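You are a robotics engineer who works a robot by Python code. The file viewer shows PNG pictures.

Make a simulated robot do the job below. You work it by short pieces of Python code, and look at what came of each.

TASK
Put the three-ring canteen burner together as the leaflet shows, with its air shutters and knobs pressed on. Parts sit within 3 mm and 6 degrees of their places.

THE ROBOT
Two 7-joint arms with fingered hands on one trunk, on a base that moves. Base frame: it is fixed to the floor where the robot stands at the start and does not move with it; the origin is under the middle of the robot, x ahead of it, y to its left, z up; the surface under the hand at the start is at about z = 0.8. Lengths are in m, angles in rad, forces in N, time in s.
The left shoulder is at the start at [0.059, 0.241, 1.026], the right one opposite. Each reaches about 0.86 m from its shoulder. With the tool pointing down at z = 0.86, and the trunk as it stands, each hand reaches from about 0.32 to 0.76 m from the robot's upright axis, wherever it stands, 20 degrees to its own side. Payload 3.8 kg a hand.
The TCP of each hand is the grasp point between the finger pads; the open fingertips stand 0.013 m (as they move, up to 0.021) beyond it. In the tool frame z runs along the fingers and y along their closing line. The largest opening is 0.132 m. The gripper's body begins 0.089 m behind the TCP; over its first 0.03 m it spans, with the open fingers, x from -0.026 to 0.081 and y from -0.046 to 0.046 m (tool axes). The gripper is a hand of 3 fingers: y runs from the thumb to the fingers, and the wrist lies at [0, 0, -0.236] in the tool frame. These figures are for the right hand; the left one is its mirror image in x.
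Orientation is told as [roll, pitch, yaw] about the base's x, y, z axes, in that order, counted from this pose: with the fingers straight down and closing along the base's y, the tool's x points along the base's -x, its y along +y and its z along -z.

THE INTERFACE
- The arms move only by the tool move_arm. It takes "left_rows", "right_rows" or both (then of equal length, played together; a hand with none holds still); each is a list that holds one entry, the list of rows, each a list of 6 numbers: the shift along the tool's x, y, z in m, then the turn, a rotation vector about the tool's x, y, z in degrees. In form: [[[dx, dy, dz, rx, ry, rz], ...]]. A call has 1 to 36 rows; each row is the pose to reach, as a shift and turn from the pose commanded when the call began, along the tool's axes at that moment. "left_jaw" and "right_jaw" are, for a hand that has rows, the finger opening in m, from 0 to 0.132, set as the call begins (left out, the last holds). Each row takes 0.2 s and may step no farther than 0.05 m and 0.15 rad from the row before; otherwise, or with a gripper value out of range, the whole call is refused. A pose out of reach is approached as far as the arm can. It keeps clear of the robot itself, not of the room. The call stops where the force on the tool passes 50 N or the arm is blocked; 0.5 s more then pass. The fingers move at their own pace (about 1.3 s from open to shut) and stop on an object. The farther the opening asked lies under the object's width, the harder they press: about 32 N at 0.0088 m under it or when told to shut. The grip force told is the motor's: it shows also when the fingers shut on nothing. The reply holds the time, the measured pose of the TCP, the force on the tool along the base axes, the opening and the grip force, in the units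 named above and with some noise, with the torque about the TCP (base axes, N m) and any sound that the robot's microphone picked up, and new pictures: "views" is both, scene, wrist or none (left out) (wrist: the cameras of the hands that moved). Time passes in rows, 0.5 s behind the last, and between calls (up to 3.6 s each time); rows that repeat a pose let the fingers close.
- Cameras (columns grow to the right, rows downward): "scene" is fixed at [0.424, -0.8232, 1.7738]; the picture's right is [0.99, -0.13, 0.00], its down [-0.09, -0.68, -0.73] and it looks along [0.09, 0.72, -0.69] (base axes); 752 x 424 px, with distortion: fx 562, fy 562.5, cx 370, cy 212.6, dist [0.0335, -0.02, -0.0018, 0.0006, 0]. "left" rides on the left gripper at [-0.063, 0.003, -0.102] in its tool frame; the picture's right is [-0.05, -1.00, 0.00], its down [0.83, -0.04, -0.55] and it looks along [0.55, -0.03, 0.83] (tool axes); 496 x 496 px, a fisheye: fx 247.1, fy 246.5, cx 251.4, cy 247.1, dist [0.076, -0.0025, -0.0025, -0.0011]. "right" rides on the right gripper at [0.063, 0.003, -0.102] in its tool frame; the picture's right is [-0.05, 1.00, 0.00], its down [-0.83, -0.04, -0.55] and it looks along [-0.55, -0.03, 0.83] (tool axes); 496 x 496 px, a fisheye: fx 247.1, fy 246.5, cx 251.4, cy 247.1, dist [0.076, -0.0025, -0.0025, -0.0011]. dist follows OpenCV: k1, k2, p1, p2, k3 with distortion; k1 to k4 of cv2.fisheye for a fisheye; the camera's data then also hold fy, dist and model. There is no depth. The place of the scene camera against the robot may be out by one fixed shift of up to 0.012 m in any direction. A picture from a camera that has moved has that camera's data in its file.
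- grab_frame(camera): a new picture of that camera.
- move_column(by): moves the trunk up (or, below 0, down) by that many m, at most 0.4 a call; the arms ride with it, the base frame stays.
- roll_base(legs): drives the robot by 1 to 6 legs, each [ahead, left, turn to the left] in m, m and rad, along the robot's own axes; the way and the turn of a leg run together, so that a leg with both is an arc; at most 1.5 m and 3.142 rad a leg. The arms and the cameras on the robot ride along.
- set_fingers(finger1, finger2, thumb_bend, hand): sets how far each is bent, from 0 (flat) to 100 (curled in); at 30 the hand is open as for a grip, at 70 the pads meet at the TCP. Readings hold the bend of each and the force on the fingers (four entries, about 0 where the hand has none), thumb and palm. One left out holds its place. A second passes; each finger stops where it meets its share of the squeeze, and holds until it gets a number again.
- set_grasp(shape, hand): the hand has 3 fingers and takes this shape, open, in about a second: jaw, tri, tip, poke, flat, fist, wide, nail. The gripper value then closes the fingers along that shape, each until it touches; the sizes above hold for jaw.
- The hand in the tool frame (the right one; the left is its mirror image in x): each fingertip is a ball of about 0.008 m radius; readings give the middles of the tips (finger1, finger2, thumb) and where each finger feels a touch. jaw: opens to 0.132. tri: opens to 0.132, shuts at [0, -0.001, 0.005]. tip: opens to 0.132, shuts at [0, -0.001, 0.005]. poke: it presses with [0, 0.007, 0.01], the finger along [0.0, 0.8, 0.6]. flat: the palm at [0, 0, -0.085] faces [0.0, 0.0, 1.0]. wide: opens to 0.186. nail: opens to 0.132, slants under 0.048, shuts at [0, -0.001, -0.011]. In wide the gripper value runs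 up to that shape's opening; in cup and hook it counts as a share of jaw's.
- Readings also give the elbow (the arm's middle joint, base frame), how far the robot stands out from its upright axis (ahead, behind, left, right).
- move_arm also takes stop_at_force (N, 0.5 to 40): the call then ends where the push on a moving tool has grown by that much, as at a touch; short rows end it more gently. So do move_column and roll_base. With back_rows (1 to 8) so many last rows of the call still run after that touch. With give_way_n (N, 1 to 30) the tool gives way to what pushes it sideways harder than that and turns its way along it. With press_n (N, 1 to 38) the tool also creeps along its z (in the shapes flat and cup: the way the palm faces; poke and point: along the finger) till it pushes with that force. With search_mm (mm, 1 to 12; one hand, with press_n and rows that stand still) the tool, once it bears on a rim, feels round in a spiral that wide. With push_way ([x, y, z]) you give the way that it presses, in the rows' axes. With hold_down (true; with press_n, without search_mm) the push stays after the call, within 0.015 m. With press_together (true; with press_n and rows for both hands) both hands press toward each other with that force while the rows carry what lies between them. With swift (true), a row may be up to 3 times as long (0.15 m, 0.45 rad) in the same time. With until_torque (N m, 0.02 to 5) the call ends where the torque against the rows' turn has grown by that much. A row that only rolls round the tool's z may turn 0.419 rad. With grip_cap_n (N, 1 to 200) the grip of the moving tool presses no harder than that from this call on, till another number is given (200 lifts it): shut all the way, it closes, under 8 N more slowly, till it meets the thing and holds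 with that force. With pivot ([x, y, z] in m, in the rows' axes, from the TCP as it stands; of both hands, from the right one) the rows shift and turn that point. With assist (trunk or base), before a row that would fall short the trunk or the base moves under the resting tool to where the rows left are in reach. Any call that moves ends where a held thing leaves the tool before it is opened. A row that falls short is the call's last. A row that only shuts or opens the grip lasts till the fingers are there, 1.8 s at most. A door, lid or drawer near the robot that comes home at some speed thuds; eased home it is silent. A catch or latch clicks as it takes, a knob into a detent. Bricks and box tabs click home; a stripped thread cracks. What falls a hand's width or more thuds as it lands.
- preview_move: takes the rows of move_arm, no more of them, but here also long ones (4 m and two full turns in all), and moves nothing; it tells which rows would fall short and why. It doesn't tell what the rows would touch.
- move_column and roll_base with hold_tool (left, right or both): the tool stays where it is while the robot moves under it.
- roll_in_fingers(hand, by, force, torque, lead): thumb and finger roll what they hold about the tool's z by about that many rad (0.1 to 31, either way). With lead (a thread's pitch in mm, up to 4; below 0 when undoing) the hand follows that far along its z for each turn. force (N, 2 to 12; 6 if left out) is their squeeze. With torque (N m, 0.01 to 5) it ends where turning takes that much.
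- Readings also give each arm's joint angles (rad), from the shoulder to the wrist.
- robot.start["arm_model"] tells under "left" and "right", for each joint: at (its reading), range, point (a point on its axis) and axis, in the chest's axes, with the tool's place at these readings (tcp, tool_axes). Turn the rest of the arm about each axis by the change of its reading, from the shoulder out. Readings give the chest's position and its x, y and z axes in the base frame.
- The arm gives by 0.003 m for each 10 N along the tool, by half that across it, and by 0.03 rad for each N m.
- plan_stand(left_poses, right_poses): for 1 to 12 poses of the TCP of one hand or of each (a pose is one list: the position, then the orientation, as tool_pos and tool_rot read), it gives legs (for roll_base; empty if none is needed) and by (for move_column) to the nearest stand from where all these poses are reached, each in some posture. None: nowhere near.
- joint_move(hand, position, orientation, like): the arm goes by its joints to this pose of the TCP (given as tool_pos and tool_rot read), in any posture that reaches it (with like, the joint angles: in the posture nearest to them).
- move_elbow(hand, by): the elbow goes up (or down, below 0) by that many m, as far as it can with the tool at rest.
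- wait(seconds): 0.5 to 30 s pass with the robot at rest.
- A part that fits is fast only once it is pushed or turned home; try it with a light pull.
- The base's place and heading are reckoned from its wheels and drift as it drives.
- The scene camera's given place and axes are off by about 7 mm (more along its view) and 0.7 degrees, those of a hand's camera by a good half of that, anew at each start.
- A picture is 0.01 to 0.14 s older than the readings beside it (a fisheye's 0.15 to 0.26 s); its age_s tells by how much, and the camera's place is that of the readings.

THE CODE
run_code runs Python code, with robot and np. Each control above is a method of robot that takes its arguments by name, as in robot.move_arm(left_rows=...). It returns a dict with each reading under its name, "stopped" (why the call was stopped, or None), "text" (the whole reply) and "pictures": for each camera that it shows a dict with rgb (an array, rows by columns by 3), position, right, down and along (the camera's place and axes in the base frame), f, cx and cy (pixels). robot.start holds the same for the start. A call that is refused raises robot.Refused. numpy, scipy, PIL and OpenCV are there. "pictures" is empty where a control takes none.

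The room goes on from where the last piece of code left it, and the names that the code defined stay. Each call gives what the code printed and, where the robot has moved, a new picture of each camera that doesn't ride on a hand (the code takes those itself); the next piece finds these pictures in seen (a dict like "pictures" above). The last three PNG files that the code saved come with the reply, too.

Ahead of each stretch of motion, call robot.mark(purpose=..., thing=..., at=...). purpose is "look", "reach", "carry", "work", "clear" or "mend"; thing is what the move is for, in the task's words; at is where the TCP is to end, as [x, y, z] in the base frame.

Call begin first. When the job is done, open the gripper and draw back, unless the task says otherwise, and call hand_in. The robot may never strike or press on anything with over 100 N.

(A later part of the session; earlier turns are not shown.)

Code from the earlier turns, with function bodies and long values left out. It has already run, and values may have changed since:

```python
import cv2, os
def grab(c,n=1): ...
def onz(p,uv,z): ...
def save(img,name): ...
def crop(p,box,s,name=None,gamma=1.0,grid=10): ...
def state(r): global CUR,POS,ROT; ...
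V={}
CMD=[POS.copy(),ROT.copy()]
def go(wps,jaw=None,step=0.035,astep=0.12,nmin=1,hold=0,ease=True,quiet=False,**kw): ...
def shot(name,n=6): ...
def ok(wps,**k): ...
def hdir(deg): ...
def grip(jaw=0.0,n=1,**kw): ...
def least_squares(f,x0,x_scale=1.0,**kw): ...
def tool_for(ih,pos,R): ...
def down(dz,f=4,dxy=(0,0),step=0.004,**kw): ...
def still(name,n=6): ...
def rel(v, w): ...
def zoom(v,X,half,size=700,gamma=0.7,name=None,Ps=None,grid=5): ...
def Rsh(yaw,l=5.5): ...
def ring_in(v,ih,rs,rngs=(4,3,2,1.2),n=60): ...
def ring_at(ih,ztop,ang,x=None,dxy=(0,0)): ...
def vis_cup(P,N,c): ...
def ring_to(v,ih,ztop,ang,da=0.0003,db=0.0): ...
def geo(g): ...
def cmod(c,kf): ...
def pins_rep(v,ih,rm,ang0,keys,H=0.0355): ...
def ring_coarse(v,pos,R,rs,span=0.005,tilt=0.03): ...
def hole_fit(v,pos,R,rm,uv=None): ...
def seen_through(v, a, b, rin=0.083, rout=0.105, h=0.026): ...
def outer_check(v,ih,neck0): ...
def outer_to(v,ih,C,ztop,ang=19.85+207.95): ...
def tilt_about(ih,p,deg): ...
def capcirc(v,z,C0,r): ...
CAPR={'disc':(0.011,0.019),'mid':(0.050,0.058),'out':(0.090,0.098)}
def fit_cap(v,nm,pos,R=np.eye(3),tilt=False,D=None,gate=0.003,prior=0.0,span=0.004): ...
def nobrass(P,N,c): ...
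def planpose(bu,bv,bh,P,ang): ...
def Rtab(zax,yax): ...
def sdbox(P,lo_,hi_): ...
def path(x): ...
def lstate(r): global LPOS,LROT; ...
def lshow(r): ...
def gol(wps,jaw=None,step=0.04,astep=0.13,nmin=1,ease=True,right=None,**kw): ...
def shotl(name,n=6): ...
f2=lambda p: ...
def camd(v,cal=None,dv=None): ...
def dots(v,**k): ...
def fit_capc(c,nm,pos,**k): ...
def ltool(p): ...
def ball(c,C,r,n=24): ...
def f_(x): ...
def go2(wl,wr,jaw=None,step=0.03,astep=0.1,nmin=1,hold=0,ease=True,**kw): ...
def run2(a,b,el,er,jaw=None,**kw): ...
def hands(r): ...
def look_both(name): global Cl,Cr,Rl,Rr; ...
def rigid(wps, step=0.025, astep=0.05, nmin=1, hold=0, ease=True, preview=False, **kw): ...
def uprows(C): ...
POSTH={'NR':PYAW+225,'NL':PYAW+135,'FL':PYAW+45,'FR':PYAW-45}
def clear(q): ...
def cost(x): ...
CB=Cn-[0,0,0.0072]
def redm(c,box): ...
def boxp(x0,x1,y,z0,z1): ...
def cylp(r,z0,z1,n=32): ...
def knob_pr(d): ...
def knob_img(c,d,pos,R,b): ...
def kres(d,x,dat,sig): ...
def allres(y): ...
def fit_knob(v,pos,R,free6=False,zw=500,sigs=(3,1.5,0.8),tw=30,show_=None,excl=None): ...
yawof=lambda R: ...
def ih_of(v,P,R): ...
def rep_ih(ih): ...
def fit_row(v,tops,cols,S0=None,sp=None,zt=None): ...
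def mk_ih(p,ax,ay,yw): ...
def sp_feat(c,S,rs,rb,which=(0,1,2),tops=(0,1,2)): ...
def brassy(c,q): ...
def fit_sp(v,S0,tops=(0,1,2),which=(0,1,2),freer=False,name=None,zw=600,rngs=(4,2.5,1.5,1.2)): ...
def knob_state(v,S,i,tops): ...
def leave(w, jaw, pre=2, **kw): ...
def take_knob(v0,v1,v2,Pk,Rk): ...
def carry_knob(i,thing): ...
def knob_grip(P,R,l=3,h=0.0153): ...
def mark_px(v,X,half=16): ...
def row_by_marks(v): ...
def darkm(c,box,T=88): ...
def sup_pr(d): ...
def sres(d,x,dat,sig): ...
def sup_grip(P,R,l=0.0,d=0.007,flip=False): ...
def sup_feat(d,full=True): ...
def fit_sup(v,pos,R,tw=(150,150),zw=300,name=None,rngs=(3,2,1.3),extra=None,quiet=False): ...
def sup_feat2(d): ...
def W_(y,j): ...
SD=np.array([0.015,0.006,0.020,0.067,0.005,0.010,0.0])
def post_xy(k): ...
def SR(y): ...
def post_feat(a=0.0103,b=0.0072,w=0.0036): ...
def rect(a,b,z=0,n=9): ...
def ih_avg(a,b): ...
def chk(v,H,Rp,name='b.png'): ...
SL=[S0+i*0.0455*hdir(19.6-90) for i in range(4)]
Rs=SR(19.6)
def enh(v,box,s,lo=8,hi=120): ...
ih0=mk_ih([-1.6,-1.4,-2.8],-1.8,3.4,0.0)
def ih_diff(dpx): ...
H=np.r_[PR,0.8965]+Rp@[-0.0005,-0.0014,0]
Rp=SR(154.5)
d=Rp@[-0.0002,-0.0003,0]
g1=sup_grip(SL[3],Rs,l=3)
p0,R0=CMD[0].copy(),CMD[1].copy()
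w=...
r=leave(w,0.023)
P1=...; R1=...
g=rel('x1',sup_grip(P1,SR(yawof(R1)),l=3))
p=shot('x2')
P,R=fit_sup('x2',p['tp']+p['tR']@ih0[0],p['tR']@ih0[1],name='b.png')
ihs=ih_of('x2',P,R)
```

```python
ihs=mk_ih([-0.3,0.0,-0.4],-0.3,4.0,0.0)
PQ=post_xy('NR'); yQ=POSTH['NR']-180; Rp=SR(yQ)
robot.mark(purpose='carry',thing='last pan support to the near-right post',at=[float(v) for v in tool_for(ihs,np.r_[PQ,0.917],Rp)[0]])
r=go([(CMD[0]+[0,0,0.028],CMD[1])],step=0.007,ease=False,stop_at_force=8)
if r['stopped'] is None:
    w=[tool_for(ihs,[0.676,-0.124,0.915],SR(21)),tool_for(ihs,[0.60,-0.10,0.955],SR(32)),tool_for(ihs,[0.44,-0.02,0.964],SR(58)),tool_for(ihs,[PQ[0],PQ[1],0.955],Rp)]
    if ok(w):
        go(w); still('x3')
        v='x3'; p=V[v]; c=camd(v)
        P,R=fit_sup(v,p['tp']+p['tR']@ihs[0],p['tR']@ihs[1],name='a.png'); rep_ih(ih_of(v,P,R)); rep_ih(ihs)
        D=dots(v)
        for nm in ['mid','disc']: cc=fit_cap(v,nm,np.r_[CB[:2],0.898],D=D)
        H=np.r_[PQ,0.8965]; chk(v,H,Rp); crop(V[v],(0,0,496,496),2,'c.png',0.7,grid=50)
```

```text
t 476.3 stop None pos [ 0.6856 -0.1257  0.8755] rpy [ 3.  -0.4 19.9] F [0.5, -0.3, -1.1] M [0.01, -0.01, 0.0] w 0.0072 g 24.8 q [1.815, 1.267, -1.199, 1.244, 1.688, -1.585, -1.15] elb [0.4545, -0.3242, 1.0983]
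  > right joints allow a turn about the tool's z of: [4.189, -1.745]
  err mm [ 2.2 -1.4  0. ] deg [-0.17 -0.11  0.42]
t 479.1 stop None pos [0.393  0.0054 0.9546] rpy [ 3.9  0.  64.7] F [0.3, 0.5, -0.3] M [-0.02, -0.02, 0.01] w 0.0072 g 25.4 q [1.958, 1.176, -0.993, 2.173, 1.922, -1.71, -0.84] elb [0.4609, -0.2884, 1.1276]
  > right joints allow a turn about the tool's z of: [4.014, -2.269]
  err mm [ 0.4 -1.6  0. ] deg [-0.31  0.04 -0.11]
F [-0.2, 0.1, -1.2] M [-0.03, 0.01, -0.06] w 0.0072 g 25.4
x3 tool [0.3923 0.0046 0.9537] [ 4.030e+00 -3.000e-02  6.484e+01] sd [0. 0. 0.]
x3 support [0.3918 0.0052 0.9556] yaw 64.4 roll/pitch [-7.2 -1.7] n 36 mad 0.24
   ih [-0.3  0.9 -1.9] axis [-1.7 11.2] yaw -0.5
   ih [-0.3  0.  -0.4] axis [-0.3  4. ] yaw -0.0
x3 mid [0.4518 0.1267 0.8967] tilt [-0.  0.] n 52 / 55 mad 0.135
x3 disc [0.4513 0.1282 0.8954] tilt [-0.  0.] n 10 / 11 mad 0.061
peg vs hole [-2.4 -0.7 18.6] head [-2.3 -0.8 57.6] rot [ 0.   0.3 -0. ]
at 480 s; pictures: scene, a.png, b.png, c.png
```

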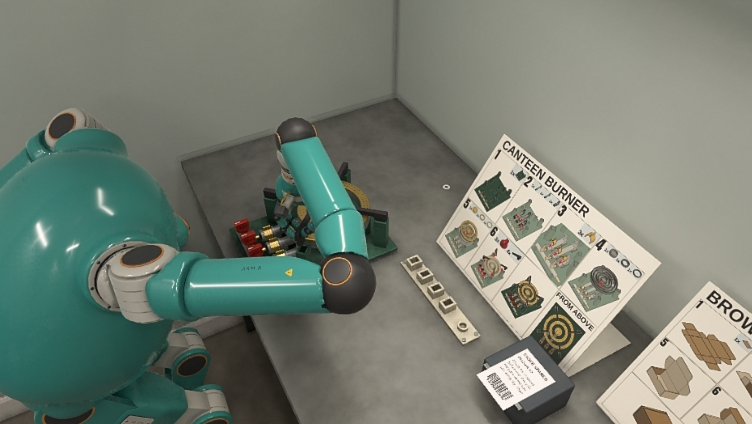

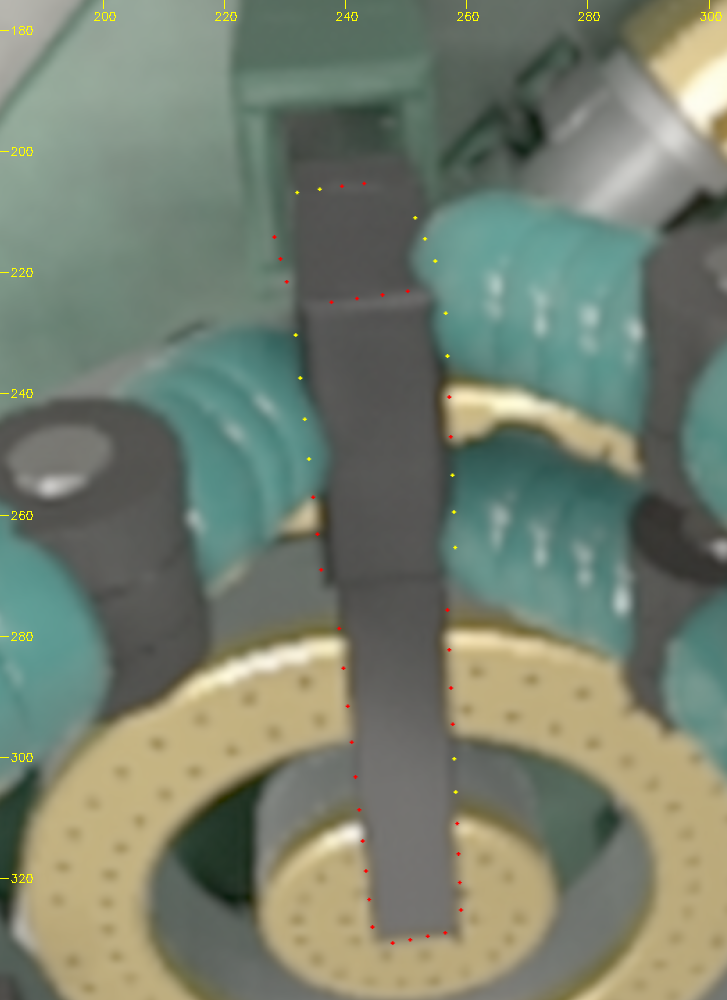

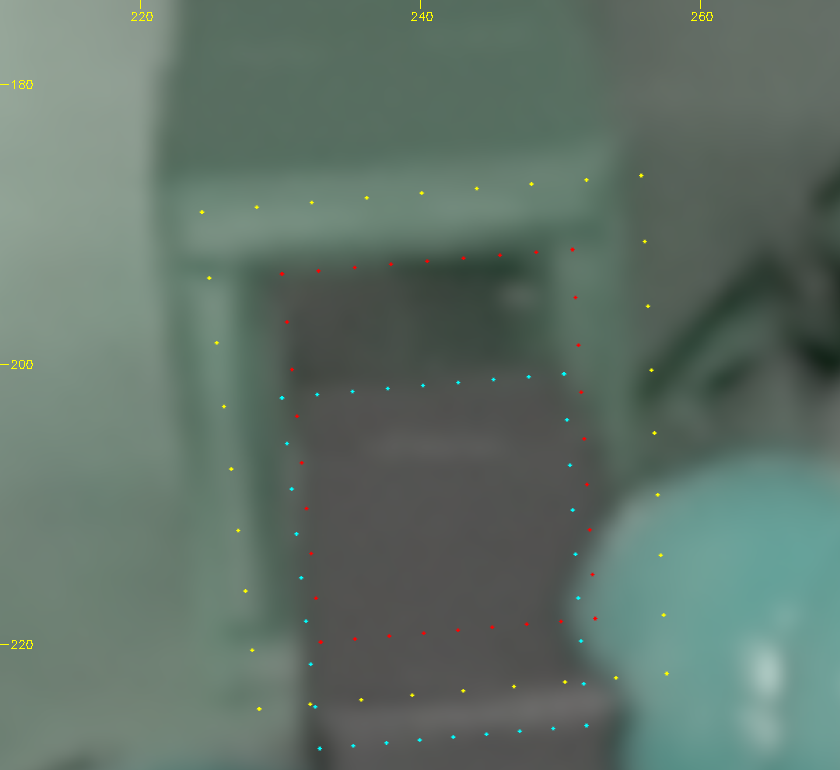

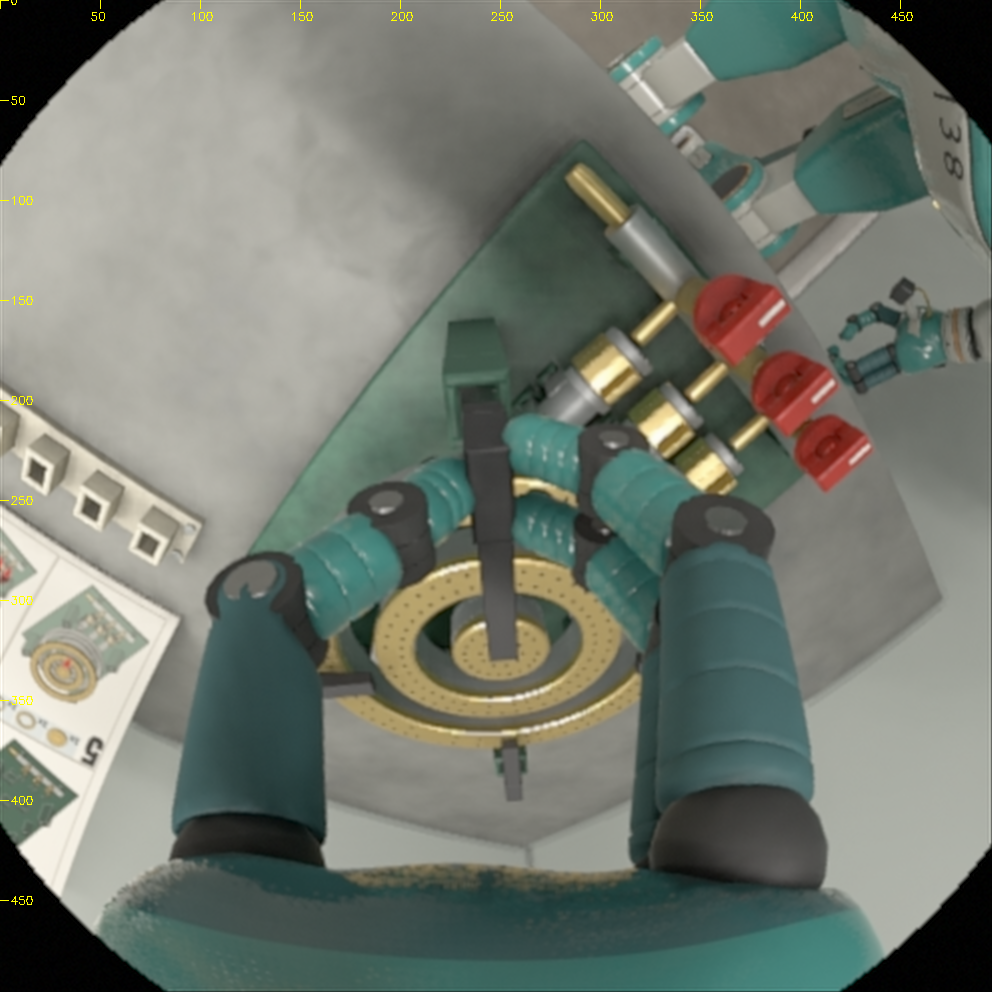

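```python
ihs=ih_diff([(4.7,-3),(3.0,-2.4),(1.7,-2.2),(3.6,-3),(2.2,-2)])
c=camd('x3'); hh=[((onz(c,uv,0.8965)-np.r_[PQ,0.8965])@Rp) for uv in [(227,193),(250.8,191),(221.6,187),(254.7,184.7)]]; print(np.round(np.array(hh)*1000,1))
H=np.r_[PQ,0.8965]+Rp@[-0.0007,-0.0013,0]; Rp=SR(yQ-0.3)
w=[rel('x3',tool_for(ihs,H+[0,0,0.039+0.0045],Rp))]
if ok(w):
    go(w,step=0.006,nmin=3,hold=2); shot('x4'); chk('x4',H,Rp)
    save(np.hstack([enh('v4',(215,188,262,240),15),enh('x4',(215,188,262,240),15,8,150)]),'a.png')
```

```text
res [-0.01 -0.08  0.03 -0.16 -0.02  0.05 -0.    0.29  0.01 -0.07  0.29  0.  ]
   ih [-0.6  0.7 -1.8] axis [-1.8  5. ] yaw -0.6
[[-10.9  -9.3   0. ]
 [-10.9   7.2   0. ]
 [-15.6 -12.5   0. ]
 [-15.3  10.1   0. ]]
t 480.7 stop None pos [0.3952 0.008  0.9382] rpy [ 4.6 -1.8 65.3] F [0.1, 0.9, -1.3] M [-0.02, 0.01, 0.0] w 0.0072 g 25.0 q [1.909, 1.197, -0.99, 2.201, 1.878, -1.66, -0.862] elb [0.4598, -0.2996, 1.1149]
  > right joints allow a turn about the tool's z of: [4.014, -2.094]
  err mm [ 1.   0.3 -0.8] deg [-0.44 -0.2   0.26]
x4 tool [0.394  0.0047 0.9395] [ 4.68 -1.76 65.22] sd [0. 0. 0.]
peg vs hole [-0.5 -0.6  5.9] head [-0.5 -0.3 44.9] rot [-0.4  0.1  0.2]
at 481 s; pictures: scene, b.png, a.png
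```

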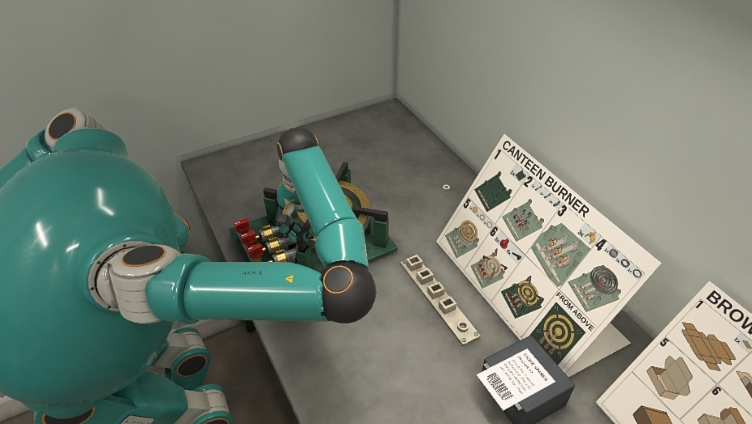

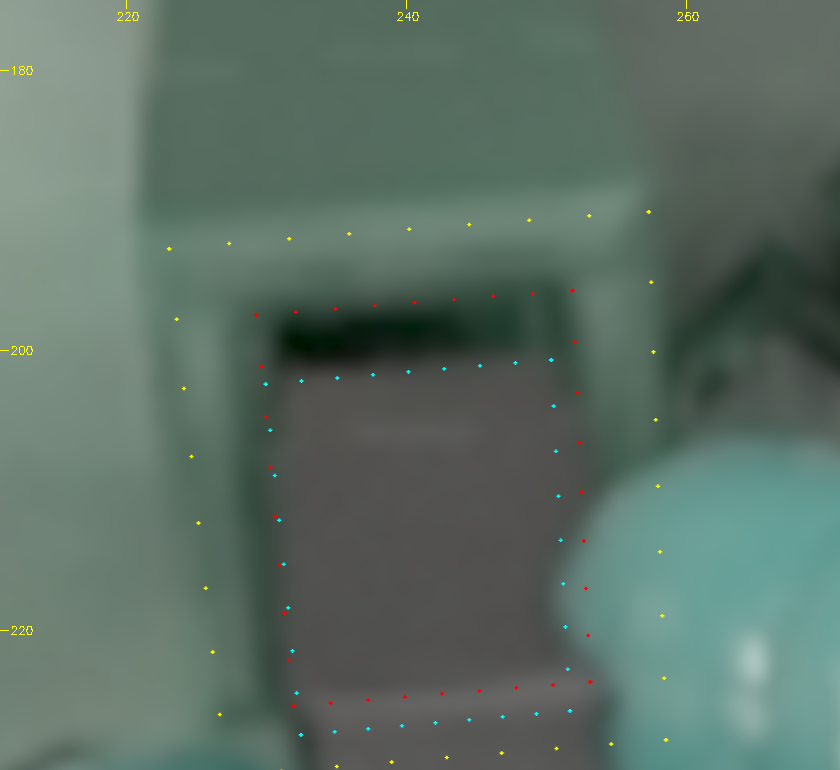

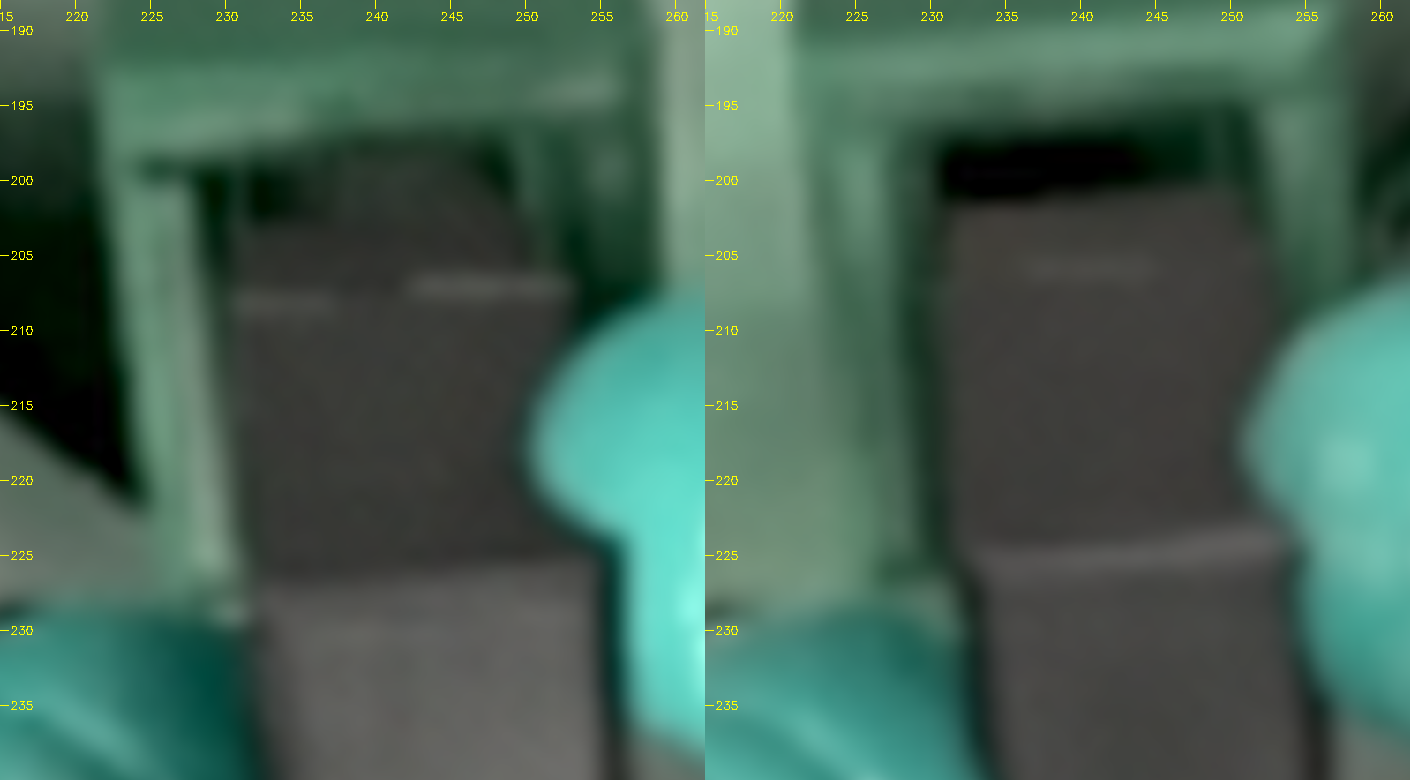

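```python
d=Rp@[0.0001,-0.0001,0]
down(0.029,5,d[:2]); still('x5'); P,R=chk('x5',H,Rp); P,R=fit_sup('x5',P,R,name='a.png'); rep_ih(ih_of('x5',P,R)); fit_cap('x5','mid',np.r_[CB[:2],0.898]);
```

```text
t 483.0 stop stopped in row 8 (right hand): the force on the tool changed by as much as was asked; the commanded pose now lies on the row's line, as far along as the tool got pos [0.3964 0.0061 0.9156] rpy [ 4.6 -1.9 65.3] F [0.2, 0.6, 0.9] M [-0.02, 0.02, 0.0] w 0.0072 g 25.0 q [1.861, 1.192, -1.009, 2.224, 1.82, -1.63, -0.86] elb [0.4623, -0.2982, 1.1055]
  > right joints allow a turn about the tool's z of: [3.84, -2.094]
  > stopped in row 8 (right hand): the force on the tool changed by as much as was asked; the commanded pose now lies on the row's line, as far along as the tool got
F [0.5, 1.1, 0.5] M [0.0, 0.04, 0.0] w 0.0072 g 25.0
x5 tool [0.3933 0.0063 0.9171] [ 4.58 -1.79 65.17] sd [0. 0. 0.]
peg vs hole [  0.6   0.7 -16.5] head [ 0.6  1.  22.5] rot [-0.5  0.   0.2]
x5 support [0.3929 0.0067 0.9196] yaw 64.7 roll/pitch [-2.8  1.3] n 34 mad 0.26
   ih [-0.3  0.8 -2.4] axis [-0.5  7.3] yaw -0.5
x5 mid [0.4513 0.1277 0.8983] tilt [-0.  0.] n 50 / 53 mad 0.12
at 483 s; pictures: scene, b.png, a.png
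```

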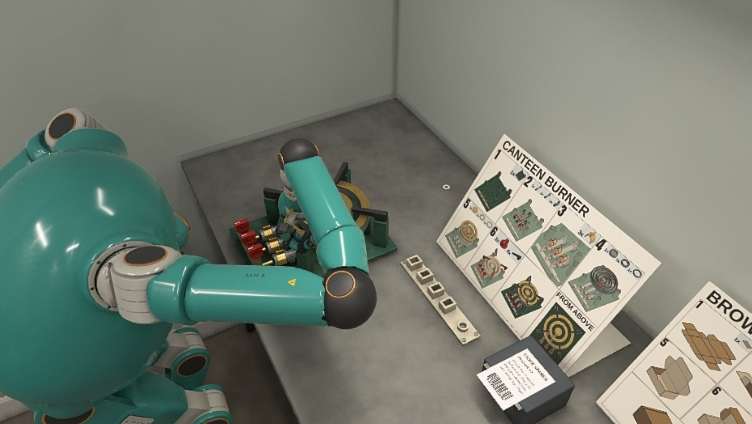

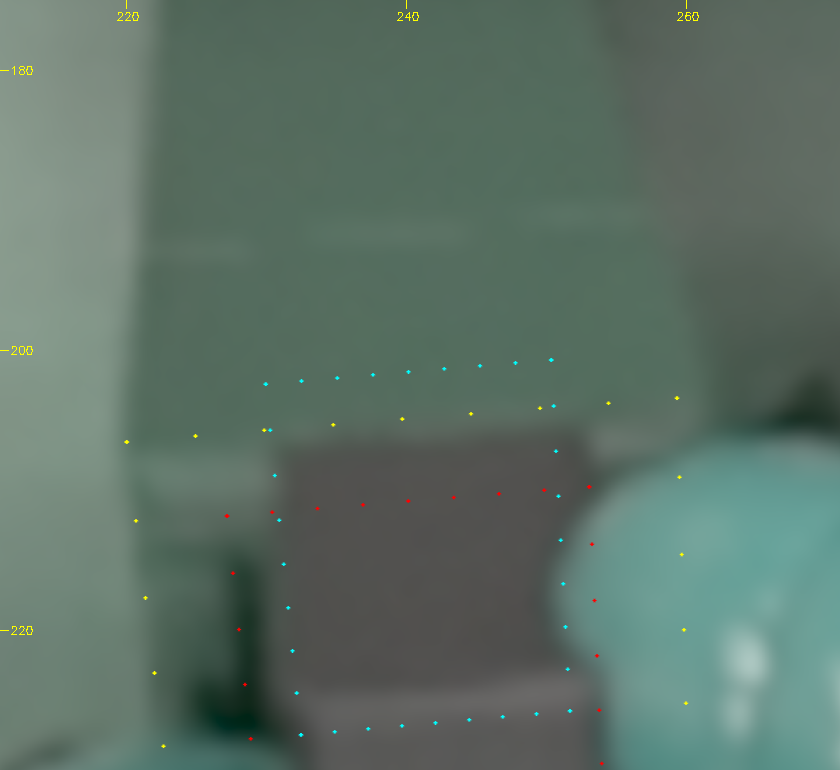

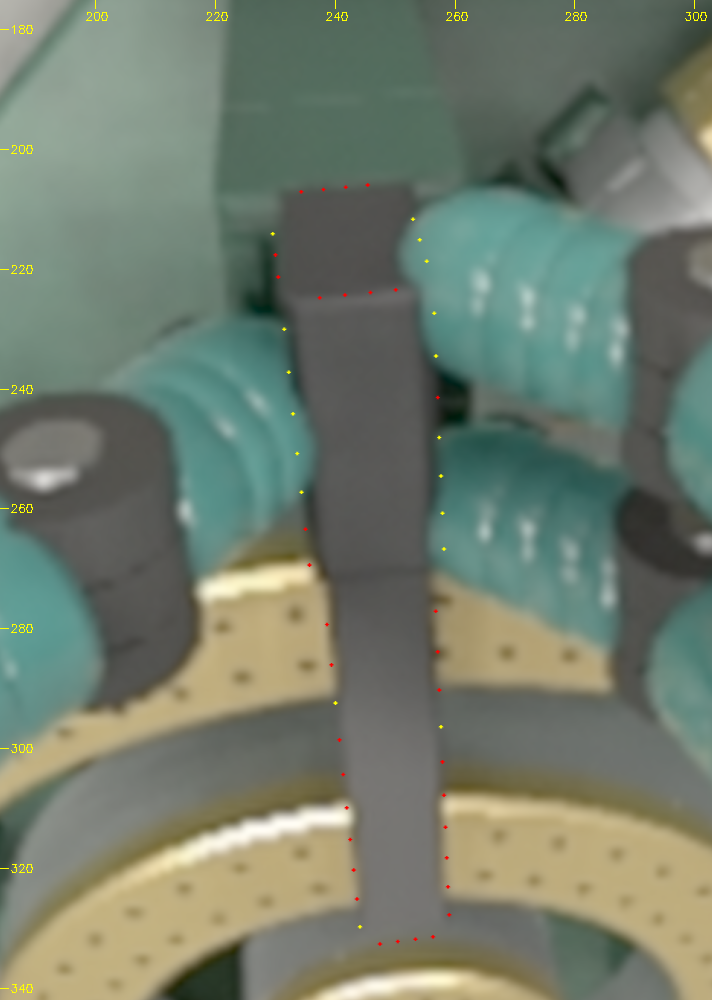

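```python
p0,R0=CMD[0].copy(),CMD[1].copy()
w=[(p0,R0),(p0+[0,0,0.035],R0),(np.array([0.392,0.0,1.02]),Rsh(65,0))]
robot.mark(purpose='clear',thing='assembled burner',at=[float(v) for v in w[-1][0]])
r=leave(w,0.11,pre=1)
if r is not None:
    still('y1',10); crop(V['y1'],(0,0,496,496),2.4,'a.png',0.7,grid=50)
```

```text
t 486.6 stop None pos [ 3.9170e-01 -5.0000e-04  1.0202e+00] rpy [ 0.3  0.3 64.9] F [1.0, 0.2, 0.6] M [0.01, 0.04, -0.02] w 0.1077 g 0.1 q [2.105, 1.169, -0.979, 2.117, 2.025, -1.817, -0.82] elb [0.4535, -0.2804, 1.1709]
  > right joints allow a turn about the tool's z of: [4.014, -2.269]
F [0.3, 0.0, 0.0] M [0.01, 0.0, 0.01] w 0.1077 g 0.0
y1 tool [3.903e-01 2.000e-04 1.020e+00] [ 0.27  0.3  64.93] sd [0. 0. 0.]
at 487 s; pictures: scene, a.png
```

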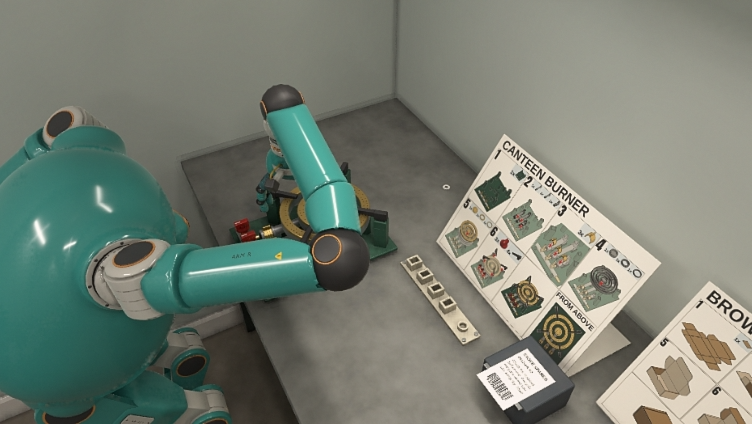

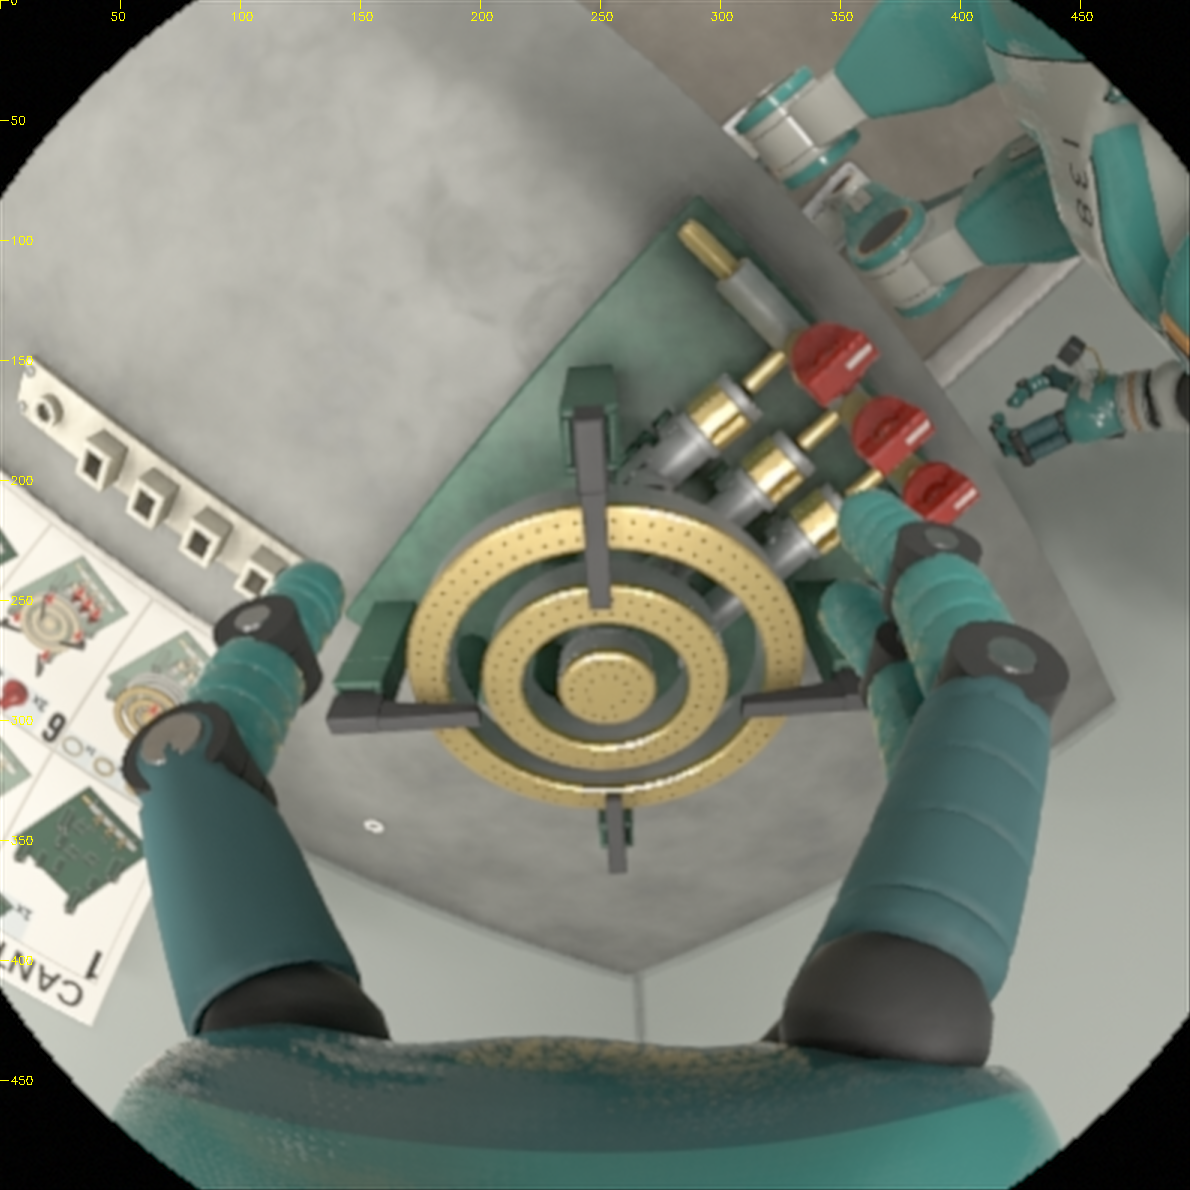

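```python
v='y1'; c=camd(v); D=dots(v)
cs={nm:fit_cap(v,nm,np.r_[0.451,0.128,0.898],D=D,tilt=True,prior=5) for nm in ['out','mid','disc']}
C=fit_cap(v,'out',np.r_[0.451,0.128,0.898],D=D)[0]
def box_edges(B):
    E=[]
    for i in range(8):
        for j in range(i+1,8):
            if np.sum(abs(B[i]-B[j])>1e-9)==1: E.append(np.linspace(B[i],B[j],max(2,int(np.linalg.norm(B[i]-B[j])/0.006)+1)))
    return np.vstack(E)
ME=np.vstack([box_edges(b) for b in sup_pr(SD)])
ims=[]
for k in POSTH:
    Pk=C+0.135*hdir(POSTH[k])+[0,0,0.0205]; Rk=SR(POSTH[k]+180)
    ims.append(zoom(v,Pk+Rk@[0.022,0,-0.008],0.052,size=640,gamma=0.6,Ps=[ME@Rk.T+Pk]))
save(np.vstack([np.hstack(ims[:2]),np.hstack(ims[2:])]),'a.png')
save(np.hstack([crop(V['w1'],(10,290,90,420),7,None,0.9),crop(V['x1'],(215,290,325,420),7,None,0.9)]),'b.png')
crop(V[v],(235,80,425,300),5.5,'c.png',0.65,grid=20);
```

```text
y1 out [0.4517 0.127  0.8975] tilt [-0.2  0.3] n 75 / 76 mad 0.141
y1 mid [0.4524 0.127  0.8973] tilt [-0.5   0.42] n 52 / 57 mad 0.206
y1 disc [0.453  0.1305 0.8939] tilt [-0.91 -0.81] n 16 / 17 mad 0.11
y1 out [0.4519 0.1272 0.897 ] tilt [-0.  0.] n 71 / 76 mad 0.153
at 487 s; pictures: a.png, b.png, c.png
```

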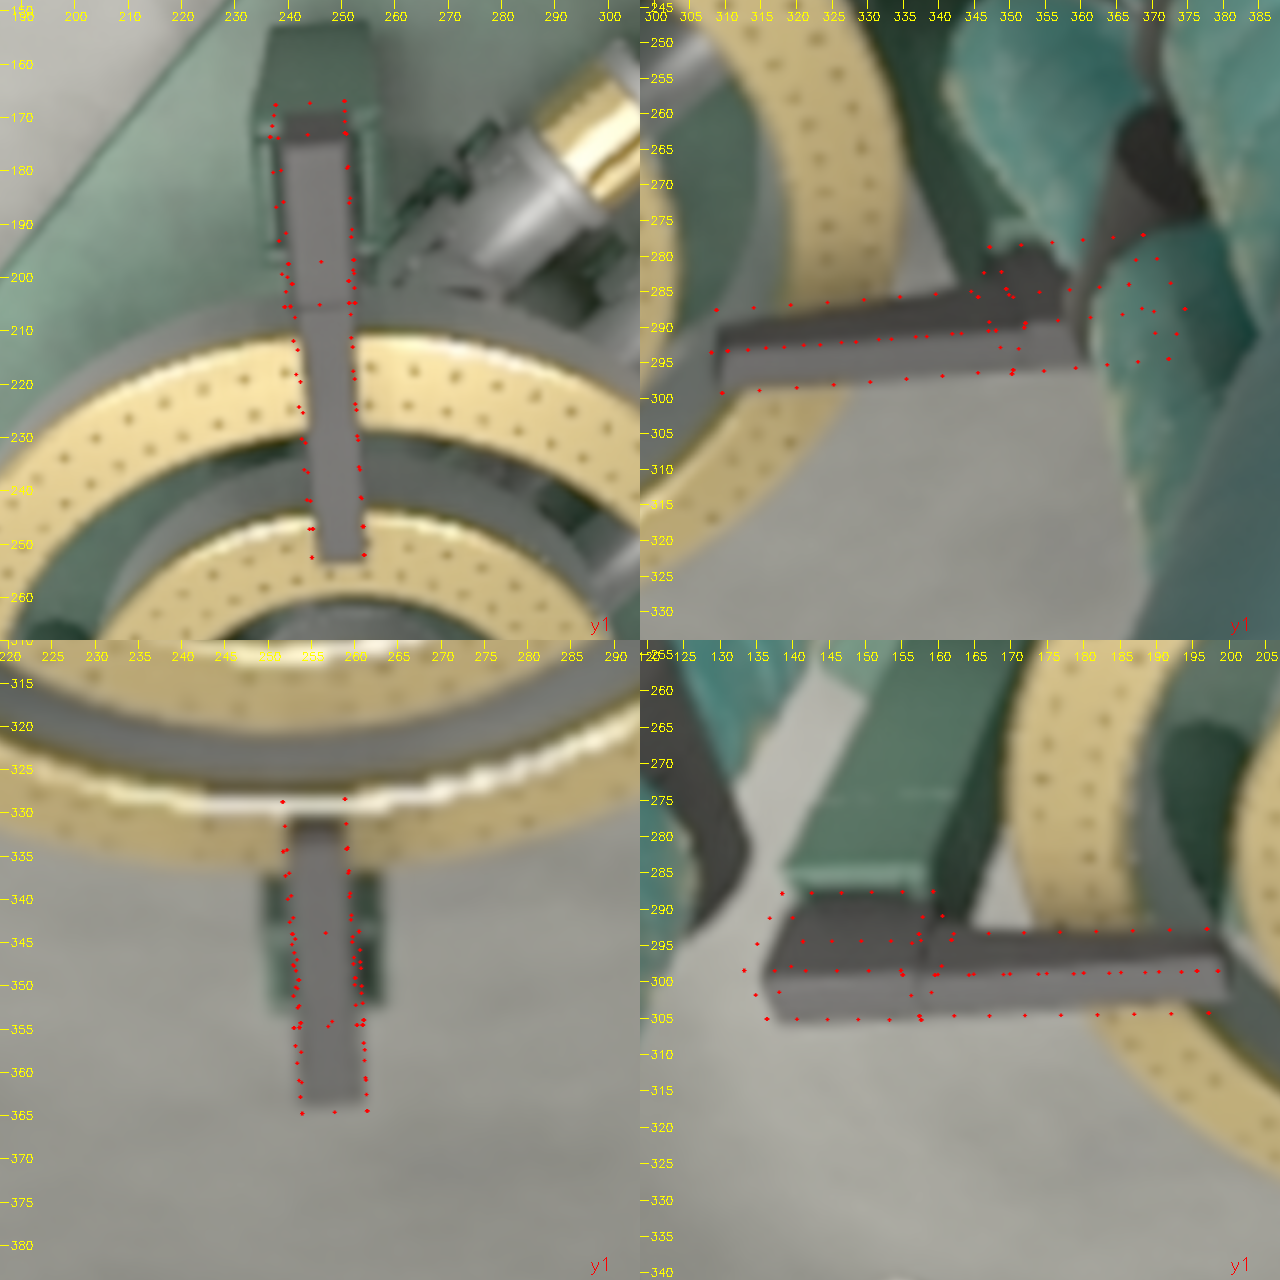

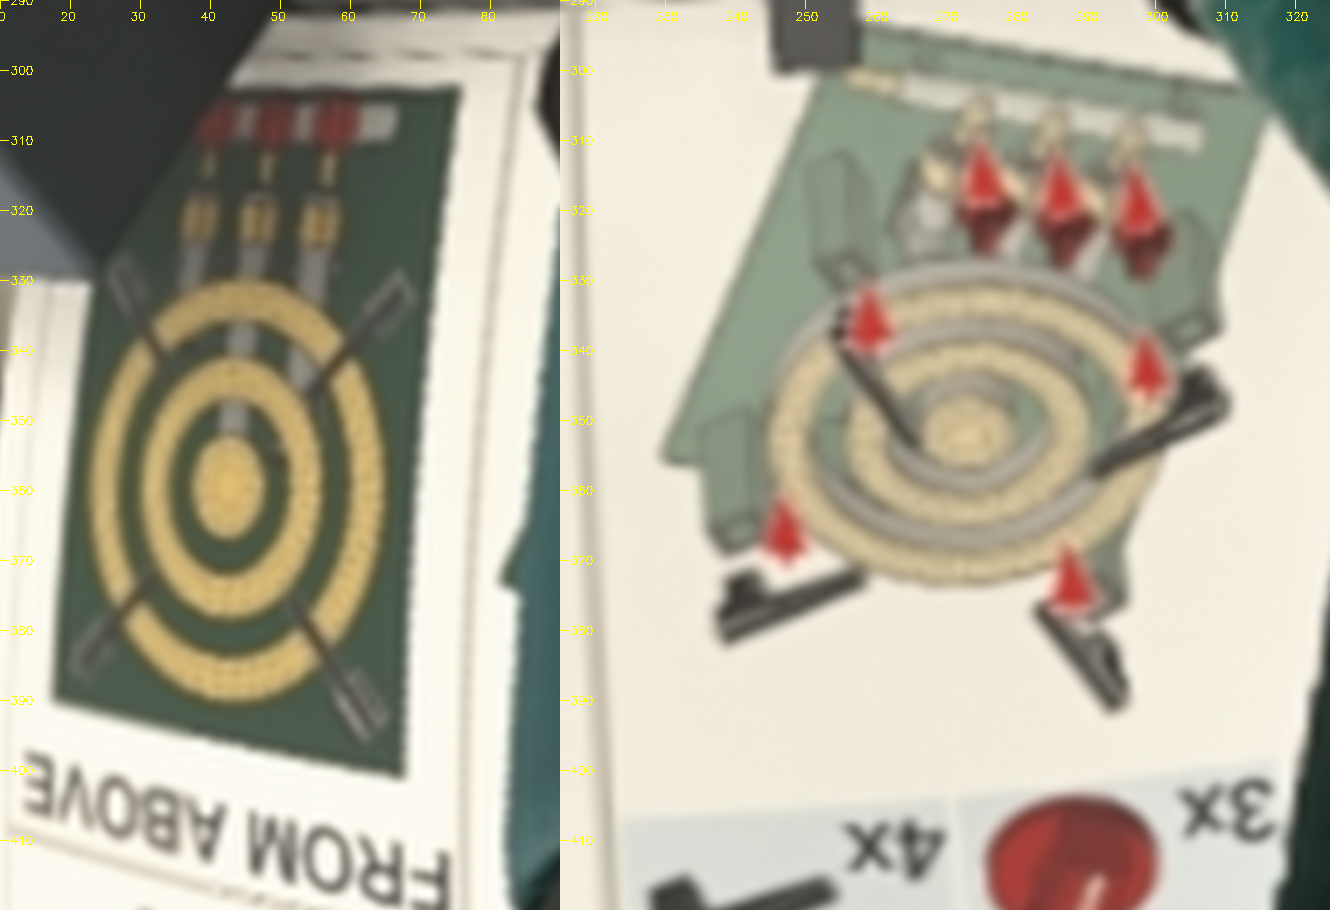

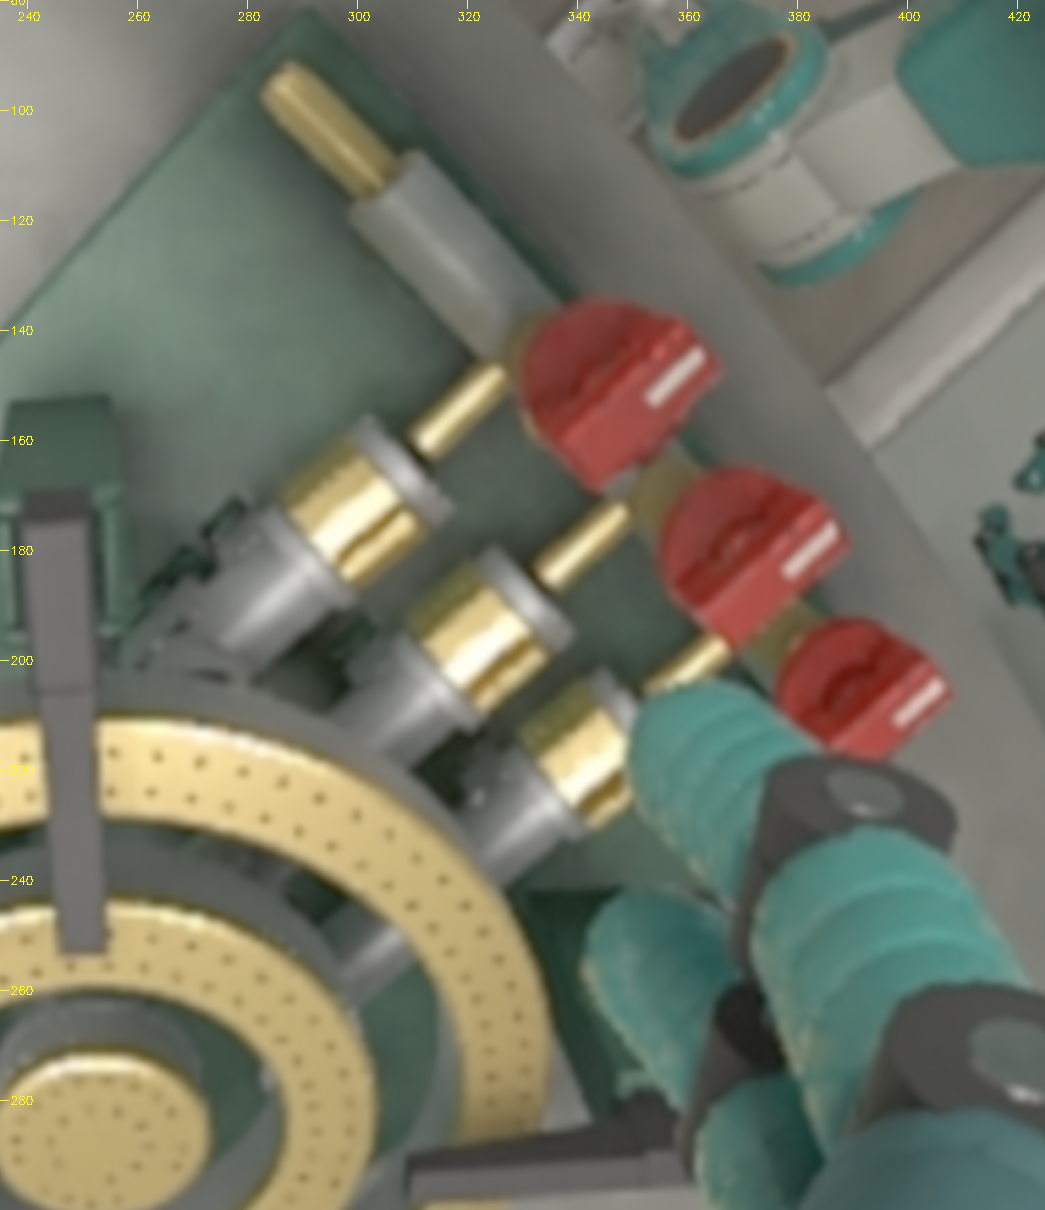

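```python
w=[(np.array([0.375,-0.10,1.035]),Rsh(48,0)),(np.array([0.34,-0.25,1.02]),Rsh(25,0))]
robot.mark(purpose='clear',thing='assembled burner',at=[float(v) for v in w[-1][0]])
if ok(w):
    go(w); still('y2',8)
    sc=grab('scene',12); st=robot.start['pictures']['scene']
    save(np.vstack([cv2.resize(st['rgb'].astype(np.float32),None,fx=1.6,fy=1.6,interpolation=cv2.INTER_CUBIC),cv2.resize(sc['rgb'],None,fx=1.6,fy=1.6,interpolation=cv2.INTER_CUBIC)]),'a.png')
    crop(sc,(220,145,410,310),6,'b.png',0.7,grid=0); crop(V['y2'],(0,0,496,496),2,'c.png',0.7,grid=50)
# disc cap's centre with its height held to the rings'
c=camd('y1'); D=dots('y1'); Q=onz(c,D,C[2]); r=np.hypot(*(Q[:,:2]-C[:2]).T); k=r<CAPR['disc'][1]+0.003; rr=np.array(CAPR['disc'])
def f(x):
    r=np.hypot(*(Q[k,:2]-x).T); e=r[:,None]-rr; return e[np.arange(len(r)),abs(e).argmin(1)]*1000
s=least_squares(f,C[:2],loss='cauchy',f_scale=0.3,x_scale=0.001); print('disc off centre mm',((s.x-C[:2])*1000).round(1),np.median(abs(s.fun)).round(2))
print(CUR['left_tool_pos'],CUR['left_width'],CUR['right_width'])
```

```text
t 489.3 stop None pos [ 0.3405 -0.2494  1.02  ] rpy [ 0.1  0.2 24.7] F [0.4, 0.5, 0.5] M [0.01, -0.01, 0.01] w 0.1077 g 0.0 q [2.021, 2.276, -0.956, 2.475, 2.285, -1.752, -0.857] elb [0.2049, -0.5036, 1.183]
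  > right joints allow a turn about the tool's z of: [4.014, -2.269]
  err mm [0.5 0.6 0. ] deg [ 0.03  0.2  -0.31]
F [-0.6, -0.2, -0.7] M [0.03, -0.02, -0.04] w 0.1077 g 0.0
y2 tool [ 0.3388 -0.2487  1.0182] [-0.03  0.3  24.83] sd [0. 0. 0.]
disc off centre mm [-0.2  0.8] 0.17
[0.0259, 0.2821, 0.5408] 0.0254 0.1077
at 490 s; pictures: scene, a.png, b.png, c.png
```

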